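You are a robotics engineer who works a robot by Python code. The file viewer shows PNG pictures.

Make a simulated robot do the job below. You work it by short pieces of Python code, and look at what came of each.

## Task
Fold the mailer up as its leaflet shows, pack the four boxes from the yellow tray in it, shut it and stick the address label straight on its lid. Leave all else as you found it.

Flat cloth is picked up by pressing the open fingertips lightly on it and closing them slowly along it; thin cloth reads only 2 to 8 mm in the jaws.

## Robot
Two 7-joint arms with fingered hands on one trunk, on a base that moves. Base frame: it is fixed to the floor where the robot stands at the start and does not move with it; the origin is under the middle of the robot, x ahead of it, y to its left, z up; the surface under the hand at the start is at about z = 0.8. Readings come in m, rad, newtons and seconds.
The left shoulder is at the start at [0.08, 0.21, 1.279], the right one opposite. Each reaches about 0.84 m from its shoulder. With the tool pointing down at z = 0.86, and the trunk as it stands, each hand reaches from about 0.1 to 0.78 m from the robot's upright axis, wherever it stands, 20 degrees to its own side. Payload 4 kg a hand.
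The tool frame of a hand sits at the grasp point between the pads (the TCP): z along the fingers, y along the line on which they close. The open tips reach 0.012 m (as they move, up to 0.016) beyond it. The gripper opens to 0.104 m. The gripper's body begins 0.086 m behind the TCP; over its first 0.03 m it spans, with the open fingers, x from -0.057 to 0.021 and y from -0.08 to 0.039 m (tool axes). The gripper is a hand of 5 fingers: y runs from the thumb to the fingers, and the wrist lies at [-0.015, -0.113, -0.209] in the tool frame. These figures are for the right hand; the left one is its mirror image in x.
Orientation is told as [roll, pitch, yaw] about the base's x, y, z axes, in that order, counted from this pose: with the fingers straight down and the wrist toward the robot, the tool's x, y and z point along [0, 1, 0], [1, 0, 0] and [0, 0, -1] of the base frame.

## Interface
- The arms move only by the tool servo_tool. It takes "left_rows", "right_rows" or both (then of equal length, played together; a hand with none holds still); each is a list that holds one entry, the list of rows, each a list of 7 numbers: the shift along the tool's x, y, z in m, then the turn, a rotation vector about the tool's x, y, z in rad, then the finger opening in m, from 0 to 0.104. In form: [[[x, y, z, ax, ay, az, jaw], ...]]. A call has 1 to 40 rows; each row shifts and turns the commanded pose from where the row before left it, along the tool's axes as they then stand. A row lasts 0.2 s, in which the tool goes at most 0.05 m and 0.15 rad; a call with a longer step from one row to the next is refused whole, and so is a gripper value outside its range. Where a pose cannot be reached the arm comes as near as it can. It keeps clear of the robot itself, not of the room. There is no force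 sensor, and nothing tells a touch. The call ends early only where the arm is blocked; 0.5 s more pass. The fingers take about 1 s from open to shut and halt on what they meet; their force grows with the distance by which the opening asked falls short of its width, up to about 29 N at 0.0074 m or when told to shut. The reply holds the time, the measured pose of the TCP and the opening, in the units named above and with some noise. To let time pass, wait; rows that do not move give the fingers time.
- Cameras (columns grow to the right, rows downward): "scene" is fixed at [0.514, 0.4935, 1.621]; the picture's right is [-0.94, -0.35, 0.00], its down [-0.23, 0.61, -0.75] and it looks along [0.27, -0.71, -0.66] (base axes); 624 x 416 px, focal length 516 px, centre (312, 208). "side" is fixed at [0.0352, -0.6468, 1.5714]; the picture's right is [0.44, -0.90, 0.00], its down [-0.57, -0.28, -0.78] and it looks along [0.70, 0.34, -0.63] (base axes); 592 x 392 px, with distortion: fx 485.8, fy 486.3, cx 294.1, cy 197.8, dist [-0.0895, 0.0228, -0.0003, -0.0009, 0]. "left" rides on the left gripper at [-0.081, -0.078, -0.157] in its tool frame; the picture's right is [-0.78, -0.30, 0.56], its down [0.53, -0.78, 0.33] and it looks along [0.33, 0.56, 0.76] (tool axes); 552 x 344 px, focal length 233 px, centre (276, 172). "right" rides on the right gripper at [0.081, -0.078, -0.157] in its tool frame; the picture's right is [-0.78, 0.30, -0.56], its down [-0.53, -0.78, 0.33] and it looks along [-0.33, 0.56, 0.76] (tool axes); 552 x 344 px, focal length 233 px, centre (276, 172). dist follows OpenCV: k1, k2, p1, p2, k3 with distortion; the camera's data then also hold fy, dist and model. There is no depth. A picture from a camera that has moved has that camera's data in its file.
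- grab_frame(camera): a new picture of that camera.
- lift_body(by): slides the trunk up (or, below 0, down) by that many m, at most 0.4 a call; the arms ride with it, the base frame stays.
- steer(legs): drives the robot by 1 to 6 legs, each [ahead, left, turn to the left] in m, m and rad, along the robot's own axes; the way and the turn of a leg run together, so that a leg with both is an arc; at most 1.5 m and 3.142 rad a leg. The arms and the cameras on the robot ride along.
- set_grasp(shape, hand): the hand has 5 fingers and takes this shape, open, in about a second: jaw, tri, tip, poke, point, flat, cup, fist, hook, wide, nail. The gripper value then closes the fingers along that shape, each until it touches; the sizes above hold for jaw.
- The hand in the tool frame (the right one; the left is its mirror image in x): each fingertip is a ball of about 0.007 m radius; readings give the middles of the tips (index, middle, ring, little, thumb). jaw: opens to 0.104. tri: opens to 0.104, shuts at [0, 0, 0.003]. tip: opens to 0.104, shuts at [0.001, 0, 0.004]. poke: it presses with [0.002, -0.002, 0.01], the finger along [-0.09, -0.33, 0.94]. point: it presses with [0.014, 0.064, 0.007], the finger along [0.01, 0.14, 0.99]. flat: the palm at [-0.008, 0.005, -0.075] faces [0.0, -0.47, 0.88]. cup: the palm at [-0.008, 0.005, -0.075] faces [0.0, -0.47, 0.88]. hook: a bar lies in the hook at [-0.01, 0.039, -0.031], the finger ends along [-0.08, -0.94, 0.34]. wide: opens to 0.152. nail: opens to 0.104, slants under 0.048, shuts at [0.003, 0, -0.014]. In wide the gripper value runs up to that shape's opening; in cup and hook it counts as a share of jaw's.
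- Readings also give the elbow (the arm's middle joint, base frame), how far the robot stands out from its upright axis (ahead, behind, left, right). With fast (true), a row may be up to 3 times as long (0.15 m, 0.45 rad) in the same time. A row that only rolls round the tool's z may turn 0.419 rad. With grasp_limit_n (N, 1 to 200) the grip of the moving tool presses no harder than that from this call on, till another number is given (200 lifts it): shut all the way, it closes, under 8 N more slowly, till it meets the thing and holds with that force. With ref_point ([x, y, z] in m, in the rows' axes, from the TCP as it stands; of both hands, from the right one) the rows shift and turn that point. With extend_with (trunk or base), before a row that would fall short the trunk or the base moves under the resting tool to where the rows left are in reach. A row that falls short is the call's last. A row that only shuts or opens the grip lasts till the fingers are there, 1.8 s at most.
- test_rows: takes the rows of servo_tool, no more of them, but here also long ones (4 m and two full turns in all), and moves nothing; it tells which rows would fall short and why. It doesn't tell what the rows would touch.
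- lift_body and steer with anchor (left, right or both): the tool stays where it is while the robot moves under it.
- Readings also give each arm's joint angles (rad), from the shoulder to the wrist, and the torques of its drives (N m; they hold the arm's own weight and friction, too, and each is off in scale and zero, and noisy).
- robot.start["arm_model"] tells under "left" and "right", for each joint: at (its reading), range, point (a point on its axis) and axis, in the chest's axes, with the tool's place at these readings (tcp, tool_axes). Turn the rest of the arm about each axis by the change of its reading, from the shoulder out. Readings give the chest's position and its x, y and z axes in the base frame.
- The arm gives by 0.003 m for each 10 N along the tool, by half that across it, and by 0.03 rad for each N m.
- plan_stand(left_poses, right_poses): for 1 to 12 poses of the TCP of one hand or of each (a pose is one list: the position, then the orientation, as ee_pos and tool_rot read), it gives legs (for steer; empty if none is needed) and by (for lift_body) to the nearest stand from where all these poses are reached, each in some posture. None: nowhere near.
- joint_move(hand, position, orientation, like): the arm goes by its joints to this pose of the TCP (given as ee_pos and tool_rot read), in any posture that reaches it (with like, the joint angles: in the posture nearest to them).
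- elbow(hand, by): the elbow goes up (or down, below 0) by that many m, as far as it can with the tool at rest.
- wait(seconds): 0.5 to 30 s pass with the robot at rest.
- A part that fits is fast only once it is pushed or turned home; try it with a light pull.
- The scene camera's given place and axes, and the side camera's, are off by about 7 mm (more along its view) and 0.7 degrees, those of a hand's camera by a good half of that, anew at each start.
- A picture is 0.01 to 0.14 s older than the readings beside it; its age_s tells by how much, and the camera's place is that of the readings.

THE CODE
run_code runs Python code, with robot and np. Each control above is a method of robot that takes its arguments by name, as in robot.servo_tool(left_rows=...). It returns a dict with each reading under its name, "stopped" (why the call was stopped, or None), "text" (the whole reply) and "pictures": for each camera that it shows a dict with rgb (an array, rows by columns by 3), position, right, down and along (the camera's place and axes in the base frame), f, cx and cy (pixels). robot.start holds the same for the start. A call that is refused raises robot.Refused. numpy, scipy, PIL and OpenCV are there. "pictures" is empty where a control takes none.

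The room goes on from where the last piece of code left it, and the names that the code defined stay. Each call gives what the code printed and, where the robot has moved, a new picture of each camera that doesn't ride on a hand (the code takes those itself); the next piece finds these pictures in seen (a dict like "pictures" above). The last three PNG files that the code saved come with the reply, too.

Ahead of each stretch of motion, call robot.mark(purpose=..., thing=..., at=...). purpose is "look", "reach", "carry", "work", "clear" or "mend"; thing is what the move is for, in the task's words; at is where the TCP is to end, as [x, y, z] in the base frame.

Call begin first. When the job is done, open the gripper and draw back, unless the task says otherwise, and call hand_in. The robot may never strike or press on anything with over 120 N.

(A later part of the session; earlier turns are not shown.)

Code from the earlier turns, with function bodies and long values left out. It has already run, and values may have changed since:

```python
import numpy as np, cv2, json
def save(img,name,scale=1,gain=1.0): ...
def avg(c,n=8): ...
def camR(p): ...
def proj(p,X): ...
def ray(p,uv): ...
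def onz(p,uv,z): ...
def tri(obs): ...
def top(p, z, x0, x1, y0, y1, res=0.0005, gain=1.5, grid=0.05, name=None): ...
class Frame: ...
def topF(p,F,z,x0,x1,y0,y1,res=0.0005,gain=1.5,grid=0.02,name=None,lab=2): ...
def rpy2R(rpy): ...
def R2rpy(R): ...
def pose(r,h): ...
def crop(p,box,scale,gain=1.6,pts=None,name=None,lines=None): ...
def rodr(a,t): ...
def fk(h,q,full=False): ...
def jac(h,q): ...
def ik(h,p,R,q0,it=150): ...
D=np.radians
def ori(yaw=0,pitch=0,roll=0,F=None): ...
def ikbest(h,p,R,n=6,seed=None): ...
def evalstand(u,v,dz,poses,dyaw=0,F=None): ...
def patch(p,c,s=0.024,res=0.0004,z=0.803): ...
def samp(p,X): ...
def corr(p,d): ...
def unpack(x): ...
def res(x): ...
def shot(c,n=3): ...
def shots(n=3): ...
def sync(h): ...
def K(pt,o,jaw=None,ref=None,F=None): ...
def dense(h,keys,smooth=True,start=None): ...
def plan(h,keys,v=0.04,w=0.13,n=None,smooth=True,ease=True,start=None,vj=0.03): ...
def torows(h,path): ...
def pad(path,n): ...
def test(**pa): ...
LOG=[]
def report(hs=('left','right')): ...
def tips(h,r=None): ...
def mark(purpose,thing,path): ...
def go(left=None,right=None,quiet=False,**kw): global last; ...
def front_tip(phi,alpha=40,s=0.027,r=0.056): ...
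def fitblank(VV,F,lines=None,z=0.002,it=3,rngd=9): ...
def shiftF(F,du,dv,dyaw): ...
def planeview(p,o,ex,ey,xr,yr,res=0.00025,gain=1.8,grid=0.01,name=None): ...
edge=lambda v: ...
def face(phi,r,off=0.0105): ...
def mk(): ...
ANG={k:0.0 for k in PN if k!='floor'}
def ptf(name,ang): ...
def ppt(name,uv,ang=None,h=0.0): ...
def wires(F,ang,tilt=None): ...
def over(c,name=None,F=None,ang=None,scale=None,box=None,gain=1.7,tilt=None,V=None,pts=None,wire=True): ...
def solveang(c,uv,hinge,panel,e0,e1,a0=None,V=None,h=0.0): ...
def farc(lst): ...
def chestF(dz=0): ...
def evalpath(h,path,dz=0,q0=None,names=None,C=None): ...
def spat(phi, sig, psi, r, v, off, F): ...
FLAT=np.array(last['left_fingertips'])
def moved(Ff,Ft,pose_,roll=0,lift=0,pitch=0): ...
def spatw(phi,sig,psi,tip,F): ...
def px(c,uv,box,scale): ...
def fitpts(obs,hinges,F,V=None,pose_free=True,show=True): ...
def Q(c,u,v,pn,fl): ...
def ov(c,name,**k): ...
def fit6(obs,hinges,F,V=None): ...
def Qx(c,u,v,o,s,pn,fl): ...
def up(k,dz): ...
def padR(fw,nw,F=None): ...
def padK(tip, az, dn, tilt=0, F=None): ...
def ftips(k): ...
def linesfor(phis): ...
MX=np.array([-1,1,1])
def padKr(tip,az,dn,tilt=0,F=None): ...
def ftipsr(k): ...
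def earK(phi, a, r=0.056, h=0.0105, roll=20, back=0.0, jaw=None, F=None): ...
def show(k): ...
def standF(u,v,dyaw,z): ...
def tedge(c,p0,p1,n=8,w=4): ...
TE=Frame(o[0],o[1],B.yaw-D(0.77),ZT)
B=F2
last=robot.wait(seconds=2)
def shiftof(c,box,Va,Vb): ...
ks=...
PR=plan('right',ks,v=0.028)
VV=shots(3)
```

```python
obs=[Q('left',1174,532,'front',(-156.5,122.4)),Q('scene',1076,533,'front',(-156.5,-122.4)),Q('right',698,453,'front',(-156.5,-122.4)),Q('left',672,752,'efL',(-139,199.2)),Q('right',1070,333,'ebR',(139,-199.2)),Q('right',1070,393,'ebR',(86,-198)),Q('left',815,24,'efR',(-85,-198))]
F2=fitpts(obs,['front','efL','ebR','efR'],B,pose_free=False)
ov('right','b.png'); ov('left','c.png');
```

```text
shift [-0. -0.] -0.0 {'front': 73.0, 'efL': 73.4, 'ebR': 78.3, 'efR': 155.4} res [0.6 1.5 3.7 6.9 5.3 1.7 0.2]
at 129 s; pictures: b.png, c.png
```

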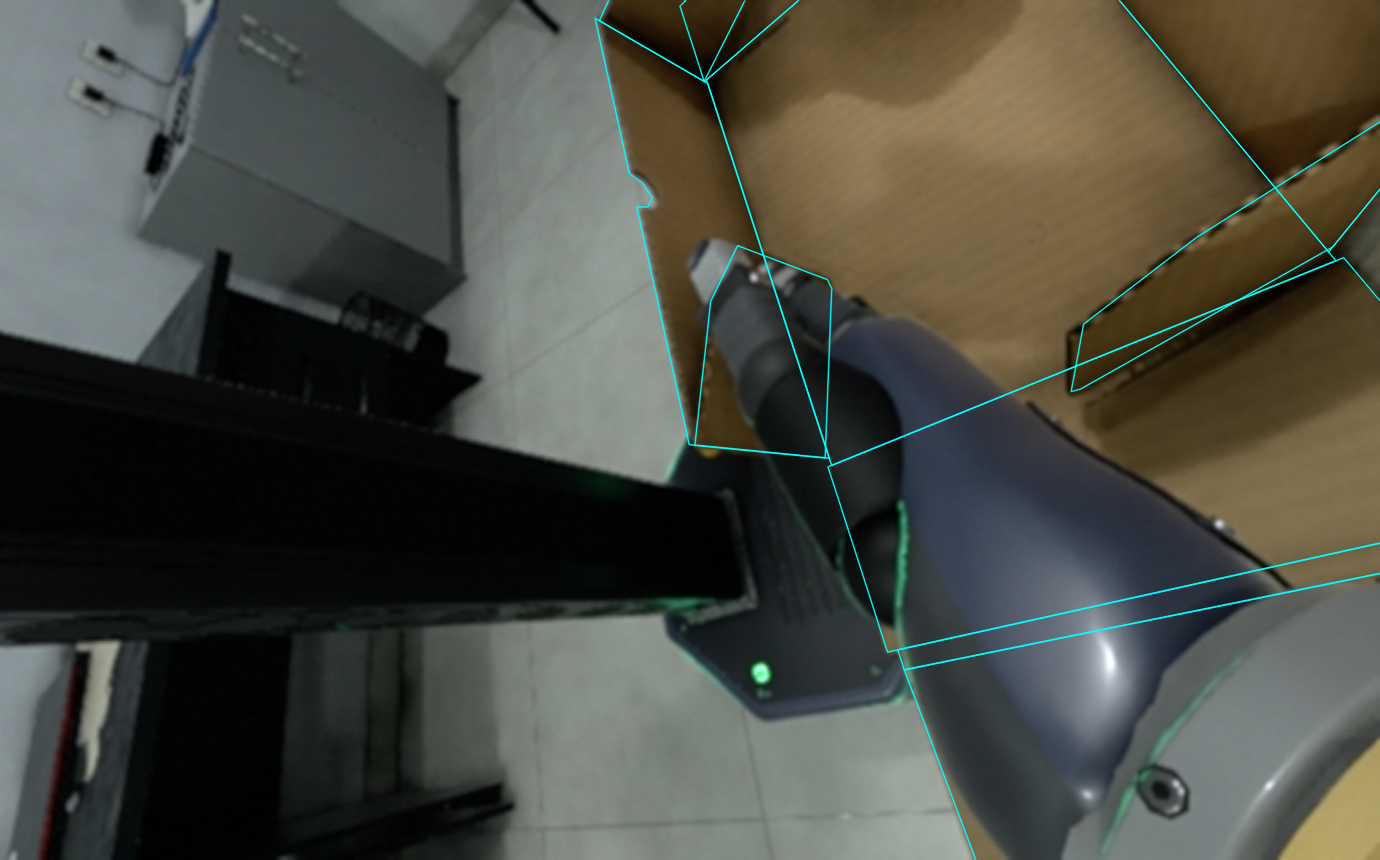

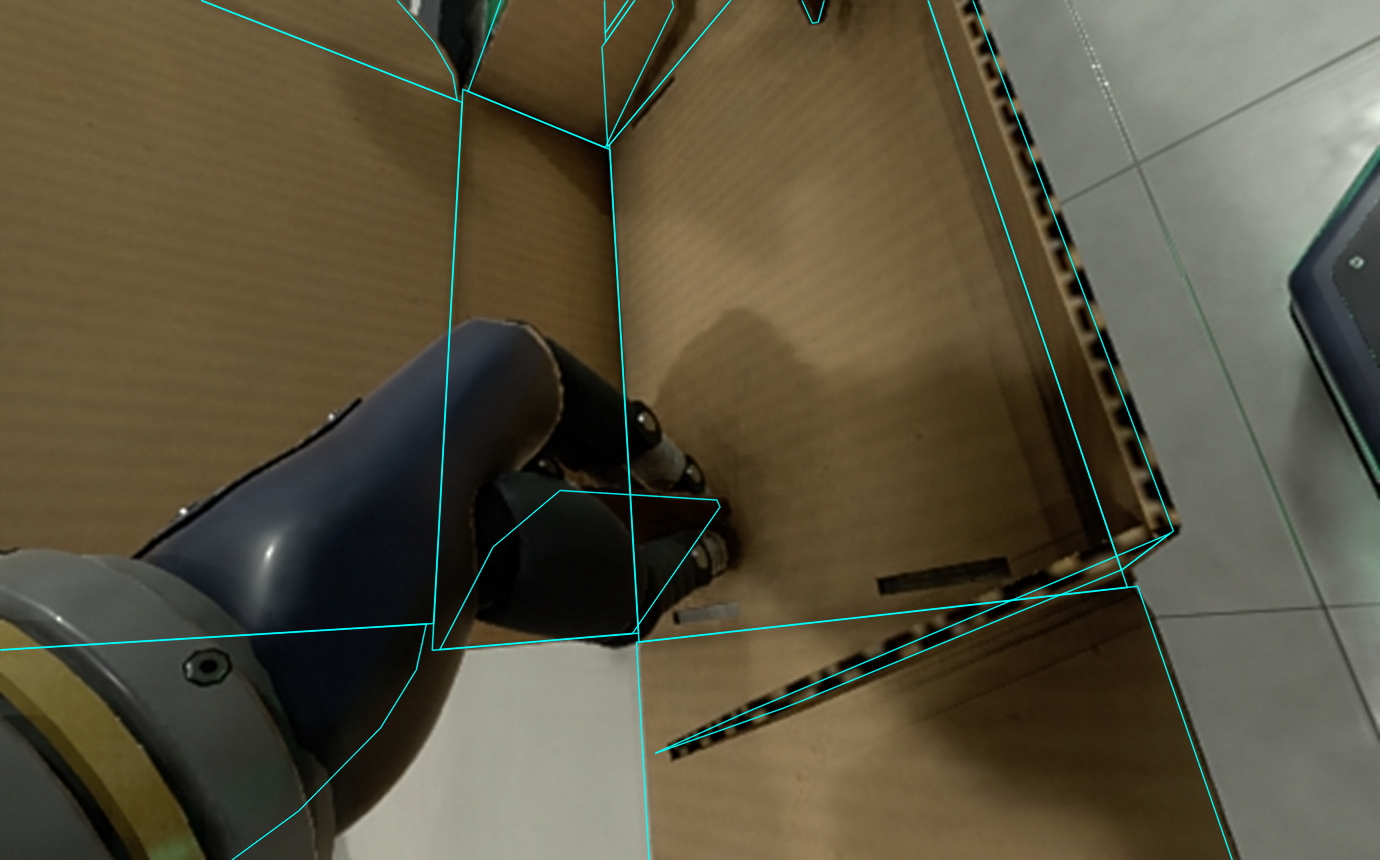

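```python
print('table edge in B',[(B.l(TE.w([0,v,0]))*1000).round(1) for v in (-0.19,0.19)])
def raiseK(th,u,az,dn=15,tilt=92,r=55,off=8.5):
    t=D(th); return padKr((u,-125.7-r*np.cos(t)-off*np.sin(t),1.5+r*np.sin(t)-off*np.cos(t)),az,dn,tilt)
for az0 in (28,38):
    ka=[padKr((-45,-102,37),99,32,6),padKr((-38,-150,42),90,30,18),padKr((-70,-178,45),68,24,50),padKr((-104,-180,15),az0+10,18,82),padKr((-100,-178,-9),az0,15,92),padKr((-83.5,-178,-10),az0,15,92)]
    kb_=[padKr((-83,-178,9),az0,15,92),raiseK(30,-60,az0+12),raiseK(55,-52,60),raiseK(75,-50,74),raiseK(93,-50,80)]
    PA=plan('right',ka,v=0.03); PB=plan('right',kb_,v=0.015,start=PA[-1])
    print(len(PA),len(PB)); t=test(right=PA+PB)
    for k in ka+kb_: print(ftipsr(k).tolist())
    evalpath('right',ka+kb_,q0=np.array(last['right_joint angles']))
```

```text
table edge in B [array([ -73.5, -198.2,    0. ]), array([-65.6, 181.7,   0. ])]
15 11
right 26 right hand would fall short: row 10, 11, 12, 13, 14 (row 10: joint 1, 3 at its end (1 is at the shoulder); short by 0.005 m and 0.035 rad; another posture of the arm reaches the last pose; with extend_with the robot looks for a place from which the rows are in reach)
[[-46.0, -99.0, 61.0], [-45.0, -102.0, 37.0], [-43.0, -123.0, 24.0], [-29.0, -151.0, 18.0], [-44.0, -120.0, 116.0]]
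[[-43.0, -148.0, 65.0], [-38.0, -150.0, 42.0], [-34.0, -170.0, 28.0], [-21.0, -199.0, 23.0], [-52.0, -171.0, 119.0]]
[[-85.0, -175.0, 63.0], [-70.0, -178.0, 45.0], [-62.0, -199.0, 34.0], [-52.0, -229.0, 35.0], [-122.0, -196.0, 105.0]]
[[-123.0, -168.0, 23.0], [-104.0, -180.0, 15.0], [-100.0, -204.0, 12.0], [-102.0, -234.0, 23.0], [-179.0, -167.0, 44.0]]
[[-118.0, -163.0, -5.0], [-100.0, -178.0, -9.0], [-99.0, -203.0, -9.0], [-107.0, -231.0, 4.0], [-175.0, -153.0, 8.0]]
[[-102.0, -163.0, -6.0], [-84.0, -178.0, -10.0], [-83.0, -203.0, -10.0], [-90.0, -231.0, 3.0], [-159.0, -153.0, 7.0]]
[[-101.0, -163.0, 13.0], [-83.0, -178.0, 9.0], [-82.0, -203.0, 9.0], [-90.0, -231.0, 22.0], [-158.0, -153.0, 26.0]]
[[-81.0, -167.0, 25.0], [-60.0, -178.0, 22.0], [-54.0, -202.0, 22.0], [-55.0, -230.0, 35.0], [-139.0, -168.0, 39.0]]
[[-75.0, -161.0, 46.0], [-52.0, -164.0, 42.0], [-38.0, -185.0, 42.0], [-30.0, -212.0, 55.0], [-129.0, -183.0, 59.0]]
[[-73.0, -151.0, 56.0], [-50.0, -148.0, 52.0], [-32.0, -165.0, 53.0], [-17.0, -189.0, 66.0], [-120.0, -185.0, 69.0]]
[[-73.0, -137.0, 61.0], [-50.0, -131.0, 57.0], [-30.0, -146.0, 57.0], [-12.0, -169.0, 70.0], [-116.0, -175.0, 74.0]]
0     err 0.000 0.00 marg 0.35 j6 [ 0.98  0.86 -1.7   1.14  1.88 -1.66 -0.33] elb [ 0.19 -0.41 -0.19] wr [ 0.45 -0.3  -0.29] wr_h 0.188
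1     err 0.000 0.00 marg 0.39 j6 [ 1.19  0.88 -1.75  1.21  1.85 -1.62 -0.52] elb [ 0.15 -0.43 -0.19] wr [ 0.42 -0.36 -0.28] wr_h 0.198
2     err 0.000 0.00 marg 0.16 j1 [ 1.71  1.07 -2.2   1.61  1.94 -1.07 -0.95] elb [ 0.03 -0.47 -0.13] wr [ 0.28 -0.39 -0.27] wr_h 0.206
3     err 0.127 0.31 marg 0.00 j1 [ 1.87  1.16 -2.57  1.91  2.44 -0.12 -1.97] elb [-0.02 -0.47 -0.1 ] wr [ 0.19 -0.33 -0.27] wr_h 0.209
4     err 0.231 0.78 marg 0.00 j1 [ 1.87  0.9  -2.57  1.96  2.53 -0.07 -2.64] elb [-0.   -0.44 -0.17] wr [ 0.21 -0.25 -0.27] wr_h 0.210
5     err 0.199 0.63 marg 0.00 j1 [ 1.87  0.89 -2.57  1.91  2.11 -0.03 -2.1 ] elb [-0.   -0.44 -0.18] wr [ 0.21 -0.25 -0.28] wr_h 0.197
6     err 0.238 0.51 marg 0.00 j1 [ 1.87  1.2  -2.57  2.02  1.57  0.42 -1.18] elb [-0.02 -0.48 -0.09] wr [ 0.18 -0.31 -0.24] wr_h 0.235
7     err 0.115 0.23 marg 0.00 j1 [ 1.87  1.19 -2.57  1.84  0.75  0.14 -0.28] elb [-0.02 -0.48 -0.1 ] wr [ 0.19 -0.35 -0.28] wr_h 0.199
8     err 0.002 0.00 marg 0.00 j3 [ 1.64  1.23 -2.57  1.71 -0.52  0.36  1.01] elb [ 0.05 -0.49 -0.08] wr [ 0.22 -0.37 -0.3 ] wr_h 0.183
9     err 0.000 0.00 marg 0.24 j3 [ 1.61  1.13 -2.33  1.62 -0.97  0.69  1.32] elb [ 0.05 -0.48 -0.12] wr [ 0.27 -0.37 -0.29] wr_h 0.193
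10    err 0.000 0.00 marg 0.31 j1 [ 1.56  1.06 -2.23  1.6  -1.1   0.81  1.38] elb [ 0.07 -0.48 -0.13] wr [ 0.3  -0.36 -0.28] wr_h 0.197
15 11
right 26 right hand would fall short: row 11, 12, 13, 14 (row 11: joint 1, 3 at its end (1 is at the shoulder); short by 0.01 m and 0.07 rad; another posture of the arm reaches the last pose; with extend_with the robot looks for a place from which the rows are in reach)
[[-46.0, -99.0, 61.0], [-45.0, -102.0, 37.0], [-43.0, -123.0, 24.0], [-29.0, -151.0, 18.0], [-44.0, -120.0, 116.0]]
[[-43.0, -148.0, 65.0], [-38.0, -150.0, 42.0], [-34.0, -170.0, 28.0], [-21.0, -199.0, 23.0], [-52.0, -171.0, 119.0]]
[[-85.0, -175.0, 63.0], [-70.0, -178.0, 45.0], [-62.0, -199.0, 34.0], [-52.0, -229.0, 35.0], [-122.0, -196.0, 105.0]]
[[-125.0, -172.0, 23.0], [-104.0, -180.0, 15.0], [-96.0, -203.0, 12.0], [-93.0, -233.0, 23.0], [-180.0, -180.0, 44.0]]
[[-121.0, -166.0, -5.0], [-100.0, -178.0, -9.0], [-95.0, -202.0, -9.0], [-97.0, -231.0, 4.0], [-178.0, -166.0, 8.0]]
[[-104.0, -166.0, -6.0], [-84.0, -178.0, -10.0], [-78.0, -202.0, -10.0], [-81.0, -231.0, 3.0], [-162.0, -166.0, 7.0]]
[[-104.0, -166.0, 13.0], [-83.0, -178.0, 9.0], [-78.0, -202.0, 9.0], [-80.0, -231.0, 22.0], [-161.0, -166.0, 26.0]]
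[[-83.0, -171.0, 25.0], [-60.0, -178.0, 22.0], [-50.0, -200.0, 22.0], [-46.0, -229.0, 35.0], [-139.0, -182.0, 39.0]]
[[-75.0, -161.0, 46.0], [-52.0, -164.0, 42.0], [-38.0, -185.0, 42.0], [-30.0, -212.0, 55.0], [-129.0, -183.0, 59.0]]
[[-73.0, -151.0, 56.0], [-50.0, -148.0, 52.0], [-32.0, -165.0, 53.0], [-17.0, -189.0, 66.0], [-120.0, -185.0, 69.0]]
[[-73.0, -137.0, 61.0], [-50.0, -131.0, 57.0], [-30.0, -146.0, 57.0], [-12.0, -169.0, 70.0], [-116.0, -175.0, 74.0]]
0     err 0.000 0.00 marg 0.35 j6 [ 0.98  0.86 -1.7   1.14  1.88 -1.66 -0.33] elb [ 0.19 -0.41 -0.19] wr [ 0.45 -0.3  -0.29] wr_h 0.188
1     err 0.000 0.00 marg 0.39 j6 [ 1.19  0.88 -1.75  1.21  1.85 -1.62 -0.52] elb [ 0.15 -0.43 -0.19] wr [ 0.42 -0.36 -0.28] wr_h 0.198
2     err 0.000 0.00 marg 0.16 j1 [ 1.71  1.07 -2.2   1.61  1.94 -1.07 -0.95] elb [ 0.03 -0.47 -0.13] wr [ 0.28 -0.39 -0.27] wr_h 0.206
3     err 0.078 0.16 marg 0.00 j1 [ 1.87  1.19 -2.57  1.8   2.39 -0.3  -1.9 ] elb [-0.02 -0.48 -0.09] wr [ 0.18 -0.36 -0.29] wr_h 0.192
4     err 0.146 0.38 marg 0.00 j1 [ 1.87  1.03 -2.57  1.8   2.72 -0.15 -2.54] elb [-0.01 -0.46 -0.14] wr [ 0.2  -0.31 -0.3 ] wr_h 0.177
5     err 0.124 0.31 marg 0.00 j1 [ 1.87  1.01 -2.57  1.77  2.67 -0.14 -2.44] elb [-0.01 -0.46 -0.15] wr [ 0.2  -0.32 -0.31] wr_h 0.169
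6     err 0.120 0.31 marg 0.00 j1 [ 1.87  1.05 -2.57  1.84  2.56 -0.12 -2.31] elb [-0.01 -0.46 -0.13] wr [ 0.2  -0.31 -0.29] wr_h 0.187
7     err 0.026 0.05 marg 0.00 j1 [ 1.87  1.11 -2.57  1.72  2.37 -0.31 -2.01] elb [-0.01 -0.47 -0.12] wr [ 0.19 -0.36 -0.31] wr_h 0.170
8     err 0.000 0.00 marg 0.03 j1 [ 1.84  1.1  -2.45  1.71  2.09 -0.52 -1.76] elb [-0.01 -0.47 -0.12] wr [ 0.22 -0.36 -0.3 ] wr_h 0.182
9     err 0.000 0.00 marg 0.15 j1 [ 1.72  1.01 -2.24  1.62  1.94 -0.82 -1.72] elb [ 0.02 -0.46 -0.15] wr [ 0.27 -0.37 -0.29] wr_h 0.193
10    err 0.000 0.00 marg 0.21 j1 [ 1.66  0.94 -2.14  1.6   1.86 -0.94 -1.69] elb [ 0.04 -0.46 -0.17] wr [ 0.3  -0.36 -0.28] wr_h 0.197
at 129 s; pictures: scene, side
```

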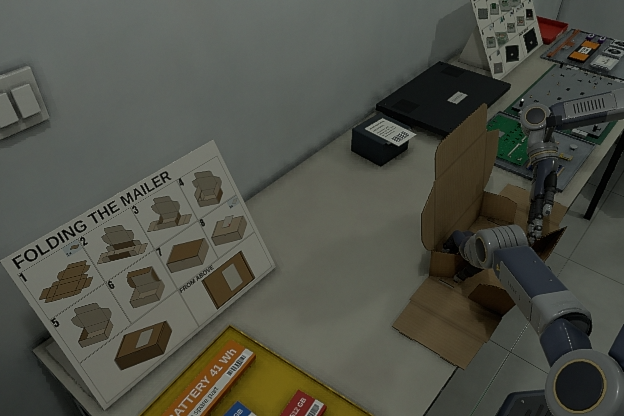

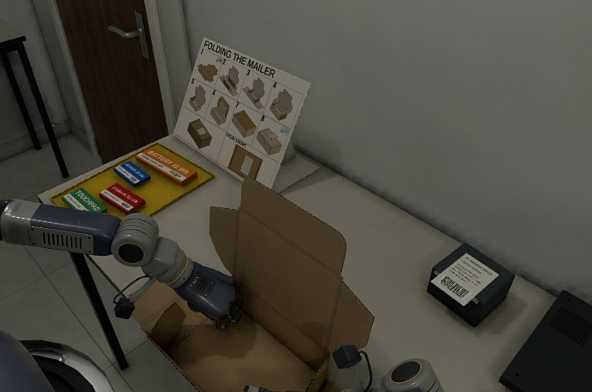

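```python
for az0,dn0,ti in ((48,22,60),(52,22,50),(55,25,45),(55,20,75),(50,25,70)):
    k=padKr((-83.5,-178,-10),az0,dn0,ti); print(az0,dn0,ti,ftipsr(k).tolist())
    ka=[padKr((-45,-102,37),99,32,6),padKr((-38,-150,42),90,30,14),padKr((-72,-178,45),72,26,35),padKr((-102,-180,20),az0+6,dn0,ti-5),padKr((-98,-178,-9),az0,dn0,ti),k]
    PA=plan('right',ka,v=0.03); r=robot.test_rows(right_rows=[torows('right',PA)]); print('   ',r['text'][:150])
```

```text
48 22 60 [[-100.0, -169.0, 5.0], [-84.0, -178.0, -10.0], [-80.0, -201.0, -19.0], [-79.0, -232.0, -15.0], [-146.0, -176.0, 41.0]]
    right hand would fall short: row 9, 10 (row 9: joint 1, 3 at its end (1 is at the shoulder); short by 0.005 m and 0.017 rad; another posture of the ar
52 22 50 [[-98.0, -171.0, 8.0], [-83.0, -178.0, -10.0], [-82.0, -200.0, -22.0], [-80.0, -231.0, -21.0], [-139.0, -182.0, 49.0]]
    every row is in reach
right fingertips at the last pose, as now bent (base frame): [[0.274, -0.487, 0.812], [0.288, -0.499, 0.795], [0.285, -0.521, 0.
55 25 45 [[-96.0, -172.0, 9.0], [-83.0, -178.0, -10.0], [-82.0, -200.0, -22.0], [-80.0, -231.0, -22.0], [-133.0, -184.0, 54.0]]
    every row is in reach
right fingertips at the last pose, as now bent (base frame): [[0.275, -0.488, 0.813], [0.289, -0.499, 0.795], [0.285, -0.52, 0.7
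55 20 75 [[-104.0, -172.0, 1.0], [-84.0, -178.0, -10.0], [-74.0, -200.0, -15.0], [-68.0, -230.0, -6.0], [-155.0, -185.0, 27.0]]
    right hand would fall short: row 12 (row 12: joint 1, 3 at its end (1 is at the shoulder); short by 0.015 m and 0.052 rad; another posture of the arm 
50 25 70 [[-102.0, -169.0, 3.0], [-84.0, -178.0, -10.0], [-77.0, -201.0, -15.0], [-74.0, -232.0, -7.0], [-151.0, -176.0, 36.0]]
    right hand would fall short: row 11 (row 11: joint 1, 3 at its end (1 is at the shoulder); short by 0.026 m and 0.087 rad; another posture of the arm
at 129 s; pictures: scene, side
```

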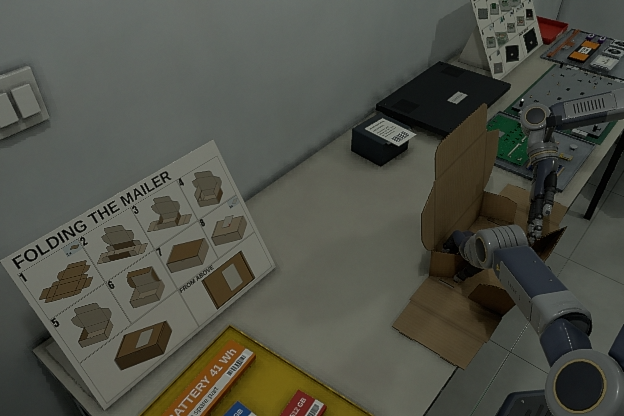

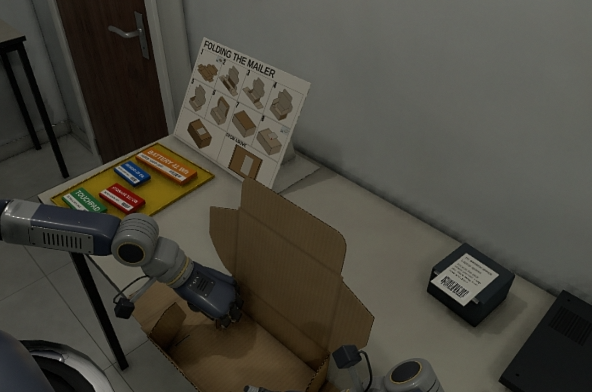

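```python
for az0,dn0,ti in ((30,38,90),(30,45,90),(35,38,85),(38,35,80),(35,42,90),(25,45,85),(40,32,70),(35,35,70),(30,38,70)):
    k=padKr((-86,-178,-10),az0,dn0,ti); 
    ka=[padKr((-45,-102,37),99,32,6),padKr((-38,-150,42),90,32,14),padKr((-72,-178,45),68,34,40),padKr((-98,-180,20),az0+8,dn0,ti-8),padKr((-96,-178,-9),az0,dn0,ti),k]
    PA=plan('right',ka,v=0.03); r=robot.test_rows(right_rows=[torows('right',PA)]); print(az0,dn0,ti,ftipsr(k).tolist(),'\n    ',r['text'][:125].split('\n')[0])
```

```text
30 38 90 [[-102.0, -162.0, -2.0], [-86.0, -178.0, -10.0], [-84.0, -202.0, -6.0], [-85.0, -228.0, 13.0], [-151.0, -149.0, 28.0]] 
     right hand would fall short: row 11, 12 (row 11: joint 1, 3 at its end (1 is at the shoulder); short by 0.014 m and 0.105 rad
30 45 90 [[-102.0, -162.0, -2.0], [-86.0, -178.0, -10.0], [-83.0, -202.0, -5.0], [-82.0, -226.0, 16.0], [-147.0, -147.0, 33.0]] 
     right hand would fall short: row 12 (row 12: joint 1, 3 at its end (1 is at the shoulder); short by 0.028 m and 0.087 rad; an
35 38 85 [[-103.0, -163.0, -1.0], [-86.0, -178.0, -10.0], [-83.0, -202.0, -7.0], [-82.0, -229.0, 10.0], [-151.0, -154.0, 32.0]] 
     right hand would fall short: row 11, 12 (row 11: joint 1, 3 at its end (1 is at the shoulder); short by 0.008 m and 0.052 rad
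38 35 80 [[-103.0, -164.0, 0.0], [-86.0, -178.0, -10.0], [-83.0, -203.0, -10.0], [-82.0, -230.0, 5.0], [-151.0, -158.0, 34.0]] 
     right hand would fall short: row 10, 11 (row 10: joint 1, 3 at its end (1 is at the shoulder); short by 0.005 m and 0.035 rad
35 42 90 [[-103.0, -164.0, -2.0], [-86.0, -178.0, -10.0], [-81.0, -202.0, -5.0], [-79.0, -226.0, 15.0], [-151.0, -153.0, 31.0]] 
     right hand would fall short: row 12 (row 12: joint 1, 3 at its end (1 is at the shoulder); short by 0.029 m and 0.105 rad; an
25 45 85 [[-99.0, -160.0, -0.0], [-86.0, -178.0, -10.0], [-87.0, -202.0, -6.0], [-89.0, -228.0, 13.0], [-141.0, -141.0, 37.0]] 
     right hand would fall short: row 11, 12 (row 11: joint 1, 3 at its end (1 is at the shoulder); short by 0.007 m and 0.052 rad
40 32 70 [[-101.0, -165.0, 3.0], [-86.0, -178.0, -10.0], [-84.0, -203.0, -13.0], [-85.0, -232.0, -3.0], [-147.0, -161.0, 40.0]] 
     right hand would fall short: row 9, 10 (row 9: joint 1, 3 at its end (1 is at the shoulder); short by 0.004 m and 0.017 rad; 
35 35 70 [[-99.0, -163.0, 3.0], [-86.0, -178.0, -10.0], [-87.0, -203.0, -13.0], [-89.0, -232.0, -1.0], [-143.0, -154.0, 42.0]] 
     right hand would fall short: row 10, 11 (row 10: joint 1, 3 at its end (1 is at the shoulder); short by 0.01 m and 0.052 rad;
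30 38 70 [[-98.0, -162.0, 3.0], [-86.0, -178.0, -10.0], [-89.0, -203.0, -12.0], [-94.0, -231.0, 1.0], [-139.0, -148.0, 44.0]] 
     right hand would fall short: row 10, 11 (row 10: joint 1, 3 at its end (1 is at the shoulder); short by 0.012 m and 0.07 rad;
at 129 s; pictures: scene, side
```

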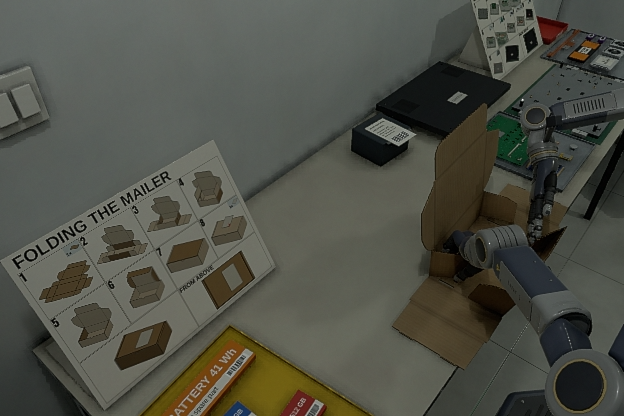

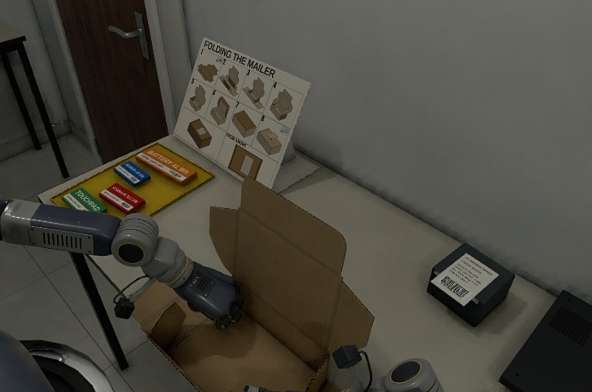

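```python
for az0,dn0,ti in ((36,35,66),(38,33,62),(40,32,58)):
    k=padKr((-82.5,-178,-11),az0,dn0,ti)
    ka=[padKr((-45,-102,37),99,32,6),padKr((-38,-150,42),90,32,12),padKr((-74,-178,46),68,33,28),padKr((-97,-180,24),az0+12,dn0,ti-22),padKr((-96,-178,-6),az0+7,dn0,ti-14),padKr((-89,-178,-13),az0+2,dn0,ti-4),k]
    kb_=[padKr((-82.5,-178,11),az0,dn0,ti),raiseK(36,-76,az0+10,dn0-3,ti+10),raiseK(55,-68,62,26,88),raiseK(75,-64,74,20,92),raiseK(93,-62,80,18,92)]
    PA=plan('right',ka,v=0.03); PB=plan('right',kb_,v=0.014,start=PA[-1]); r=robot.test_rows(right_rows=[torows('right',PA+PB)]); print(az0,dn0,ti,len(PA),len(PB),r['text'][:125].split('\n')[0])
    if az0==38:
        for k in PA+PB: print(ftipsr(k).tolist())
```

```text
36 35 66 12 12 right hand would fall short: row 10, 11 (row 10: joint 1, 3 at its end (1 is at the shoulder); short by 0.019 m and 0.087 rad
38 33 62 11 13 right hand would fall short: row 9, 10 (row 9: joint 1, 3 at its end (1 is at the shoulder); short by 0.015 m and 0.052 rad; 
[[-51.0, -90.0, 60.0], [-51.0, -93.0, 36.0], [-48.0, -114.0, 23.0], [-34.0, -142.0, 17.0], [-49.0, -111.0, 115.0]]
[[-39.0, -122.0, 63.0], [-38.0, -125.0, 39.0], [-36.0, -146.0, 25.0], [-24.0, -174.0, 20.0], [-40.0, -143.0, 118.0]]
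[[-42.0, -149.0, 66.0], [-39.0, -152.0, 43.0], [-38.0, -173.0, 29.0], [-27.0, -202.0, 25.0], [-49.0, -170.0, 121.0]]
[[-58.0, -160.0, 68.0], [-53.0, -164.0, 45.0], [-52.0, -185.0, 32.0], [-44.0, -215.0, 29.0], [-71.0, -179.0, 123.0]]
[[-75.0, -169.0, 69.0], [-68.0, -174.0, 46.0], [-69.0, -196.0, 34.0], [-63.0, -227.0, 32.0], [-94.0, -185.0, 122.0]]
[[-88.0, -174.0, 66.0], [-81.0, -181.0, 44.0], [-82.0, -203.0, 32.0], [-79.0, -234.0, 32.0], [-113.0, -186.0, 118.0]]
[[-101.0, -173.0, 55.0], [-93.0, -181.0, 34.0], [-96.0, -203.0, 23.0], [-96.0, -235.0, 24.0], [-130.0, -180.0, 106.0]]
[[-106.0, -169.0, 33.0], [-97.0, -179.0, 13.0], [-100.0, -202.0, 3.0], [-102.0, -233.0, 6.0], [-139.0, -172.0, 82.0]]
[[-106.0, -167.0, 10.0], [-95.0, -178.0, -9.0], [-98.0, -201.0, -17.0], [-100.0, -233.0, -12.0], [-143.0, -166.0, 56.0]]
[[-100.0, -165.0, 4.0], [-88.0, -178.0, -13.0], [-90.0, -202.0, -19.0], [-93.0, -233.0, -12.0], [-141.0, -161.0, 47.0]]
[[-95.0, -165.0, 4.0], [-82.0, -178.0, -11.0], [-84.0, -202.0, -16.0], [-87.0, -232.0, -8.0], [-137.0, -159.0, 46.0]]
[[-95.0, -165.0, 12.0], [-82.0, -178.0, -3.0], [-84.0, -202.0, -9.0], [-87.0, -232.0, -0.0], [-137.0, -159.0, 54.0]]
[[-95.0, -165.0, 25.0], [-82.0, -178.0, 10.0], [-84.0, -202.0, 4.0], [-87.0, -232.0, 13.0], [-137.0, -159.0, 66.0]]
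[[-94.0, -165.0, 33.0], [-80.0, -177.0, 18.0], [-79.0, -202.0, 13.0], [-80.0, -232.0, 23.0], [-138.0, -162.0, 72.0]]
[[-94.0, -165.0, 37.0], [-77.0, -176.0, 23.0], [-74.0, -201.0, 20.0], [-72.0, -230.0, 30.0], [-140.0, -165.0, 74.0]]
[[-94.0, -165.0, 40.0], [-76.0, -175.0, 28.0], [-69.0, -198.0, 25.0], [-65.0, -228.0, 36.0], [-142.0, -169.0, 75.0]]
[[-93.0, -165.0, 43.0], [-73.0, -173.0, 33.0], [-65.0, -196.0, 31.0], [-58.0, -225.0, 43.0], [-143.0, -173.0, 75.0]]
[[-92.0, -165.0, 46.0], [-71.0, -172.0, 37.0], [-60.0, -194.0, 36.0], [-52.0, -221.0, 50.0], [-143.0, -176.0, 74.0]]
[[-91.0, -163.0, 48.0], [-69.0, -168.0, 40.0], [-56.0, -189.0, 41.0], [-46.0, -215.0, 55.0], [-142.0, -179.0, 73.0]]
[[-91.0, -159.0, 50.0], [-68.0, -161.0, 43.0], [-52.0, -180.0, 44.0], [-41.0, -206.0, 60.0], [-141.0, -180.0, 72.0]]
[[-89.0, -154.0, 54.0], [-66.0, -154.0, 48.0], [-49.0, -172.0, 50.0], [-35.0, -196.0, 65.0], [-138.0, -182.0, 73.0]]
[[-87.0, -150.0, 57.0], [-64.0, -147.0, 53.0], [-45.0, -164.0, 54.0], [-30.0, -187.0, 69.0], [-133.0, -183.0, 74.0]]
[[-86.0, -141.0, 60.0], [-62.0, -136.0, 56.0], [-43.0, -151.0, 57.0], [-26.0, -174.0, 71.0], [-129.0, -177.0, 76.0]]
[[-85.0, -136.0, 61.0], [-62.0, -131.0, 57.0], [-42.0, -146.0, 58.0], [-24.0, -168.0, 72.0], [-128.0, -174.0, 77.0]]
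40 32 58 11 13 right hand would fall short: row 9, 10 (row 9: joint 1, 3 at its end (1 is at the shoulder); short by 0.007 m and 0.035 rad;
at 129 s; pictures: scene, side
```

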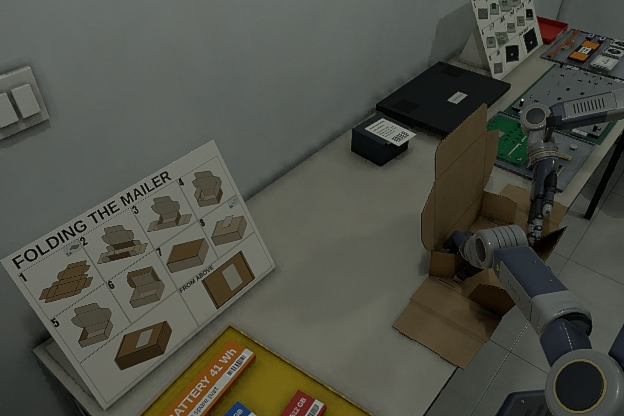

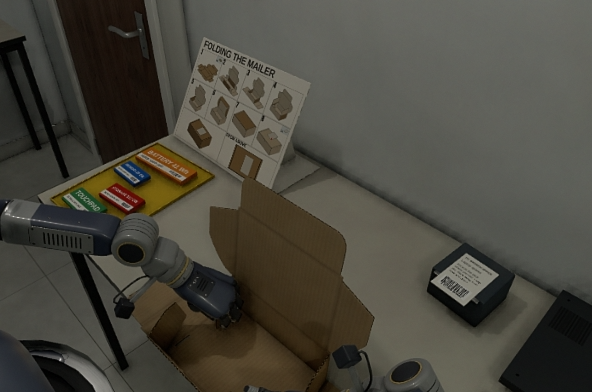

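```python
for az0,dn0,ti in ((44,30,52),(46,28,48),(48,28,45),(48,30,50),(50,28,42)):
    k=padKr((-82.5,-178,-11),az0,dn0,ti)
    ka=[padKr((-45,-102,37),99,32,6),padKr((-38,-150,42),90,32,12),padKr((-74,-178,46),70,31,24),padKr((-97,-180,24),az0+10,dn0,ti-12),padKr((-96,-178,-6),az0+5,dn0,ti-6),padKr((-89,-178,-13),az0+2,dn0,ti-2),k]
    kb_=[padKr((-82.5,-178,11),az0,dn0,ti),raiseK(38,-78,az0+6,dn0-1,ti+16),raiseK(56,-68,63,25,86),raiseK(75,-64,74,20,92),raiseK(93,-62,80,18,92)]
    PA=plan('right',ka,v=0.03); PB=plan('right',kb_,v=0.014,start=PA[-1]); r=robot.test_rows(right_rows=[torows('right',PA+PB)]); print(az0,dn0,ti,len(PA),len(PB),ftipsr(k).tolist(),r['text'][:125].split('\n')[0])
```

```text
44 30 52 10 13 [[-94.0, -167.0, 7.0], [-82.0, -178.0, -11.0], [-84.0, -201.0, -20.0], [-86.0, -232.0, -15.0], [-134.0, -168.0, 51.0]] right hand would fall short: row 9 (row 9: joint 1, 3 at its end (1 is at the shoulder); short by 0.006 m and 0.017 rad; anot
46 28 48 10 13 [[-94.0, -169.0, 8.0], [-82.0, -178.0, -11.0], [-84.0, -201.0, -21.0], [-86.0, -232.0, -19.0], [-133.0, -172.0, 53.0]] every row is in reach
48 28 45 10 13 [[-93.0, -169.0, 8.0], [-82.0, -178.0, -11.0], [-84.0, -200.0, -22.0], [-86.0, -232.0, -21.0], [-130.0, -175.0, 54.0]] every row is in reach
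48 30 50 10 13 [[-94.0, -168.0, 7.0], [-82.0, -178.0, -11.0], [-83.0, -201.0, -20.0], [-84.0, -232.0, -17.0], [-133.0, -172.0, 52.0]] every row is in reach
50 28 42 10 14 [[-93.0, -170.0, 9.0], [-82.0, -178.0, -11.0], [-85.0, -200.0, -22.0], [-86.0, -231.0, -22.0], [-128.0, -177.0, 56.0]] every row is in reach
at 129 s; pictures: scene, side
```

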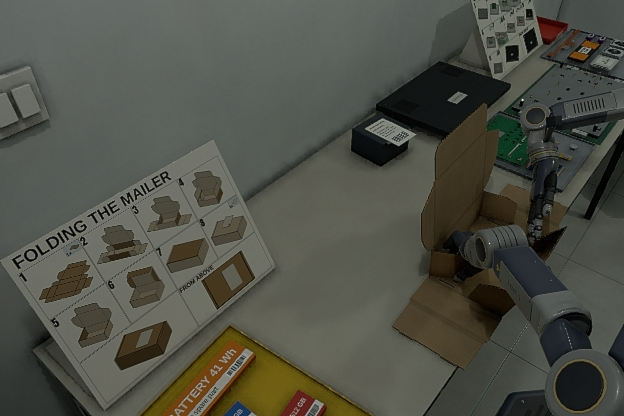

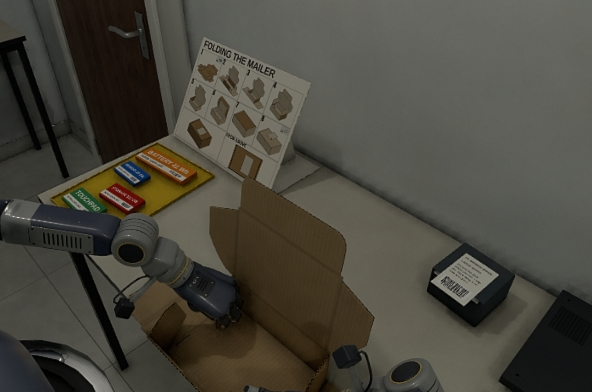

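```python
az0,dn0,ti=47,28,47
ka=[padKr((-45,-102,37),99,32,6),padKr((-38,-150,42),90,32,12),padKr((-74,-178,47),70,31,24),padKr((-98,-180,26),az0+10,dn0,ti-12),padKr((-98,-178,-5),az0+6,dn0,ti-6),padKr((-88,-178,-15),az0+1,dn0,ti-1)]
PA=plan('right',ka,v=0.025); test(right=PA)
mark('reach','mailer right side wall',PA)
go(right=PA)
VV=shots(3)
print([(B.l(t)*1000).round(1) for t in tips('right')]); print(ftipsr(PA[-1]).tolist())
ANG.update(efR=78)
ov('scene','a.png'); ov('right','b.png'); ov('left','c.png')
```

```text
right 11 every row is in reach
t 131.3 chest z 1.279
left tcp [30.7 94.5 16.9] ypr [-71.2   0.5  17.2] err [ 0.2 -1.8 13.2] [-0.5 -0.7  0.3] gap 0.0001 q [ 1.26  0.78 -2.05  1.71  0.78 -0.65 -0.61] tau [-0.46, 1.95, -4.66, -1.4, 0.4, -2.77, 0.14]
right tcp [-188.6 -211.4   -3.2] ypr [29.1  4.2 37.8] err [-3.4  0.1  5.5] [ 0.8 -2.3  0.3] gap 0.0001 q [ 1.9   1.09 -2.56  1.69  2.01 -0.61 -0.91] tau [16.89, 3.82, 2.66, 2.33, 0.19, 1.12, 0.31]
[array([-103.3, -169.3,   13. ]), array([ -89.3, -169.6,    6.8]), array([ -82.9, -198.3,  -10.5]), array([ -93.8, -230.9,  -15. ]), array([-136.3, -179. ,   54. ])]
[[-99.0, -169.0, 4.0], [-88.0, -178.0, -15.0], [-90.0, -200.0, -26.0], [-91.0, -232.0, -24.0], [-137.0, -175.0, 50.0]]
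at 131 s; pictures: scene, side, a.png, b.png, c.png
```

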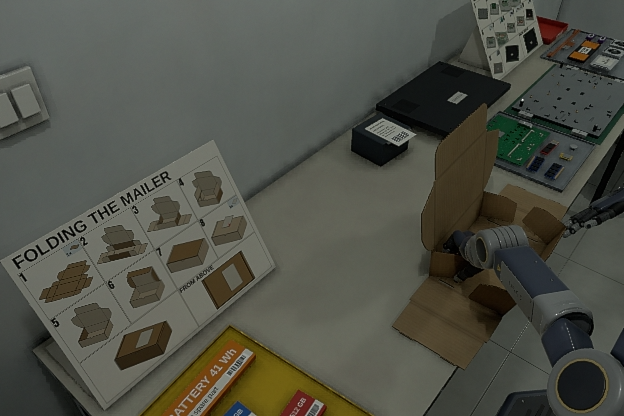

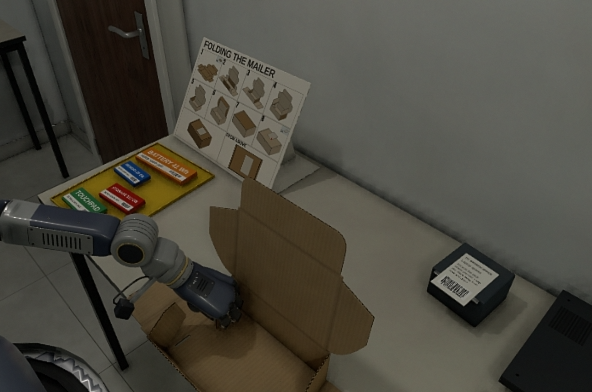

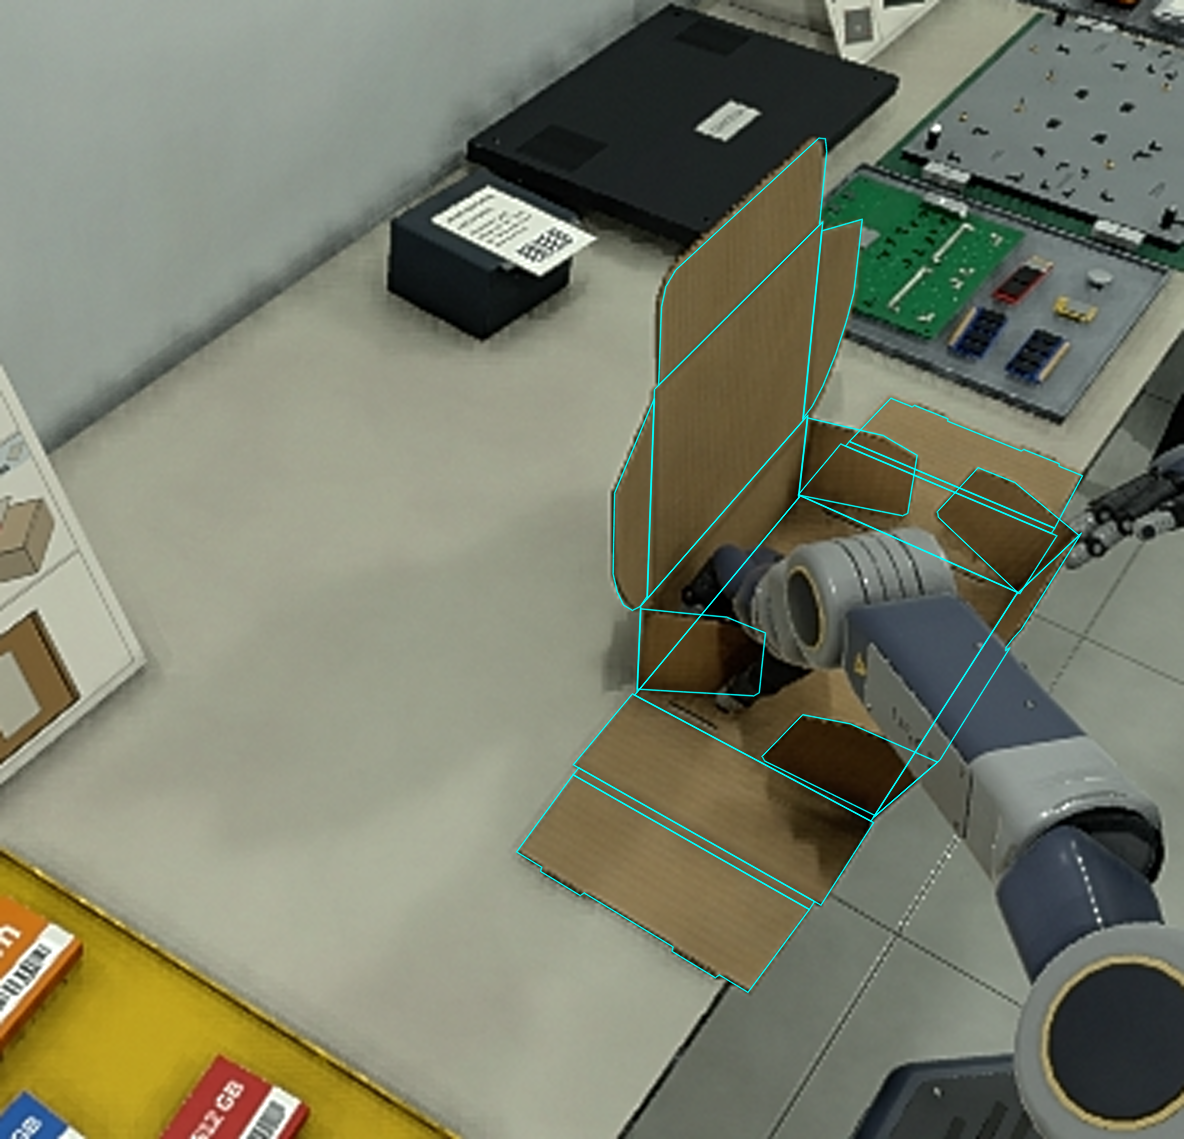

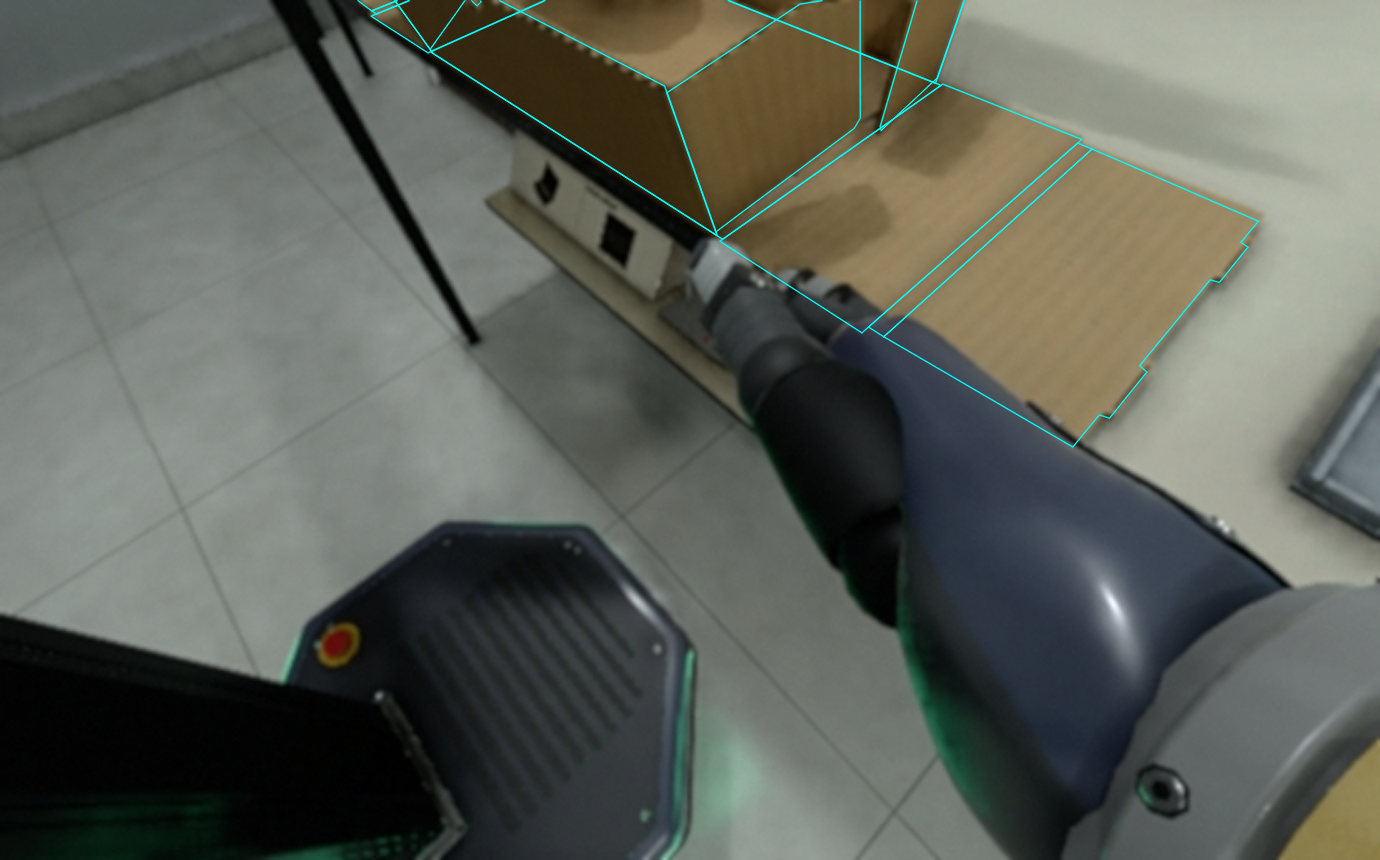

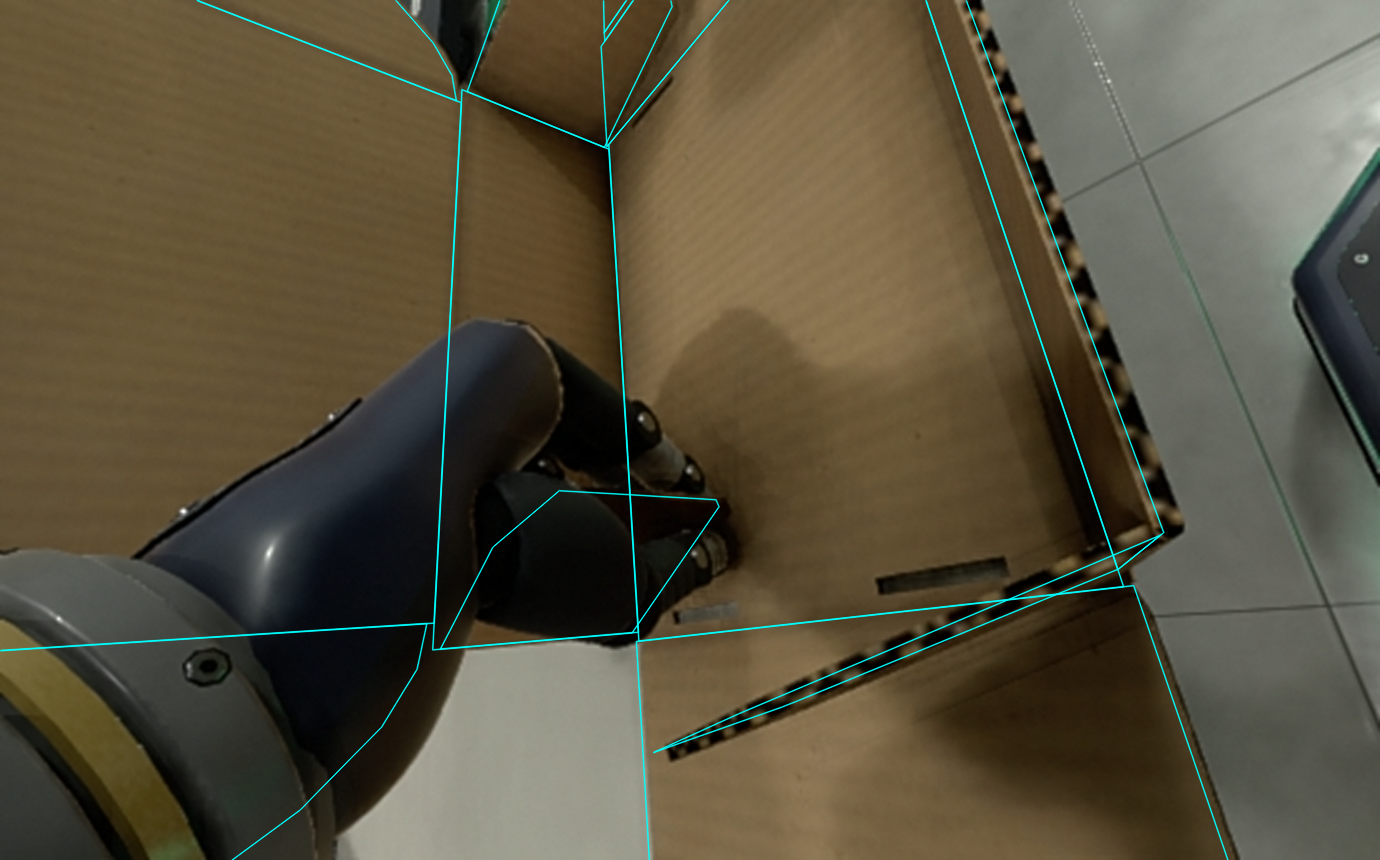

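```python
for r in LOG[-8:]:
    print(r['clock'],r.get('right_shape'),np.round(np.array(r['right_fingertips'])*1000).astype(int).tolist())
print(np.round(FLAT*MX*1000))
for r in LOG[-14:-8]:
    print(r['clock'],r.get('left_shape'),np.round(np.array(r['left_fingertips'])*1000).astype(int).tolist())
print(last['text'])
crop(VV['scene'],(540,190,624,260),12,2.2,name='a.png'); crop(VV['right'],(260,70,400,170),8,2.5,name='b.png');
```

```text
94.9 jaw [[6, 48, 4], [-10, 47, 4], [-27, 48, 1], [-43, 47, -14], [0, -48, 3]]
103.4 jaw [[6, 48, 4], [-10, 47, 4], [-27, 48, 1], [-43, 47, -14], [0, -48, 3]]
113.8 flat [[11, 96, -25], [-10, 106, -21], [-32, 99, -24], [-54, 72, -30], [40, 57, -47]]
117.7 flat [[11, 96, -25], [-10, 106, -21], [-32, 99, -24], [-54, 72, -30], [40, 57, -47]]
121.6 flat [[11, 96, -25], [-10, 106, -21], [-32, 99, -24], [-54, 72, -30], [40, 57, -47]]
124.1 flat [[12, 96, -24], [-11, 106, -19], [-32, 99, -24], [-54, 72, -32], [40, 57, -47]]
128.6 flat [[12, 96, -24], [-10, 108, -20], [-32, 99, -24], [-54, 74, -34], [40, 57, -47]]
131.3 flat [[10, 94, -21], [2, 106, -21], [-32, 99, -24], [-54, 74, -34], [40, 57, -47]]
[[ 11.  94. -22.]
 [-10. 101. -15.]
 [-33.  91. -17.]
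 [-54.  74. -34.]
 [ 47.  53. -46.]]
71.3 flat [[-12, 95, -25], [10, 106, -19], [33, 98, -24], [54, 76, -36], [-40, 56, -47]]
73.6 flat [[-12, 95, -25], [10, 106, -19], [33, 98, -24], [54, 76, -36], [-40, 56, -47]]
78.5 flat [[-13, 98, -29], [14, 109, -23], [33, 98, -24], [54, 76, -36], [-41, 57, -47]]
82.8 flat [[-12, 93, -21], [10, 104, -18], [33, 98, -24], [54, 76, -36], [-41, 57, -47]]
88.2 flat [[-12, 95, -22], [8, 104, -16], [33, 97, -24], [54, 76, -36], [-41, 57, -47]]
91.8 flat [[-11, 95, -25], [11, 107, -19], [33, 97, -24], [54, 76, -36], [-41, 57, -47]]
clock: 131.3
left_ee_pos: [0.4775, -0.2757, 0.8169]
left_tool_rot: [0.301, 0.008, -1.564]
left_finger_gap: 0.0001
left_shape: jaw
left_fingertips: [[-0.0063, 0.0041, 0.0024], [0.0102, 0.0037, 0.0022], [0.0275, 0.0012, -0.0008], [0.0412, 0.003, -0.0121], [-0.0012, -0.0075, 0.0025]]
left_joint angles: [1.258, 0.78, -2.054, 1.71, 0.784, -0.651, -0.614]
left_joint torques: [-0.46, 1.95, -4.66, -1.4, 0.4, -2.77, 0.14]
left_elbow: [0.3101, 0.1066, 1.074]
right_ee_pos: [0.1726, -0.4964, 0.7968]
right_tool_rot: [0.659, 0.073, 0.185]
right_finger_gap: 0.0001
right_shape: flat
right_fingertips: [[0.0104, 0.0936, -0.0211], [0.0016, 0.1061, -0.0212], [-0.0316, 0.099, -0.0244], [-0.0538, 0.0741, -0.0336], [0.04, 0.0571, -0.0469]]
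right_joint angles: [1.902, 1.086, -2.562, 1.686, 2.009, -0.613, -0.908]
right_joint torques: [16.89, 3.82, 2.66, 2.33, 0.19, 1.12, 0.31]
right_elbow: [-0.1261, -0.6785, 1.1558]
right joints allow a turn about the tool's z of: [0.0, -2.618]
trunk travel left (down, up): [-0.653, 0.187]
robot x, y, heading: [0.0464, -0.2496, -0.339]
stands out: [0.465, 0.27, 0.498, 0.538]
chest position: [0.0428, -0.2488, 1.279]
chest axes: [[0.9427, -0.3335, 0.0018], [0.3335, 0.9427, 0.0009], [-0.002, -0.0002, 1.0]]
at 131 s; pictures: a.png, b.png
```

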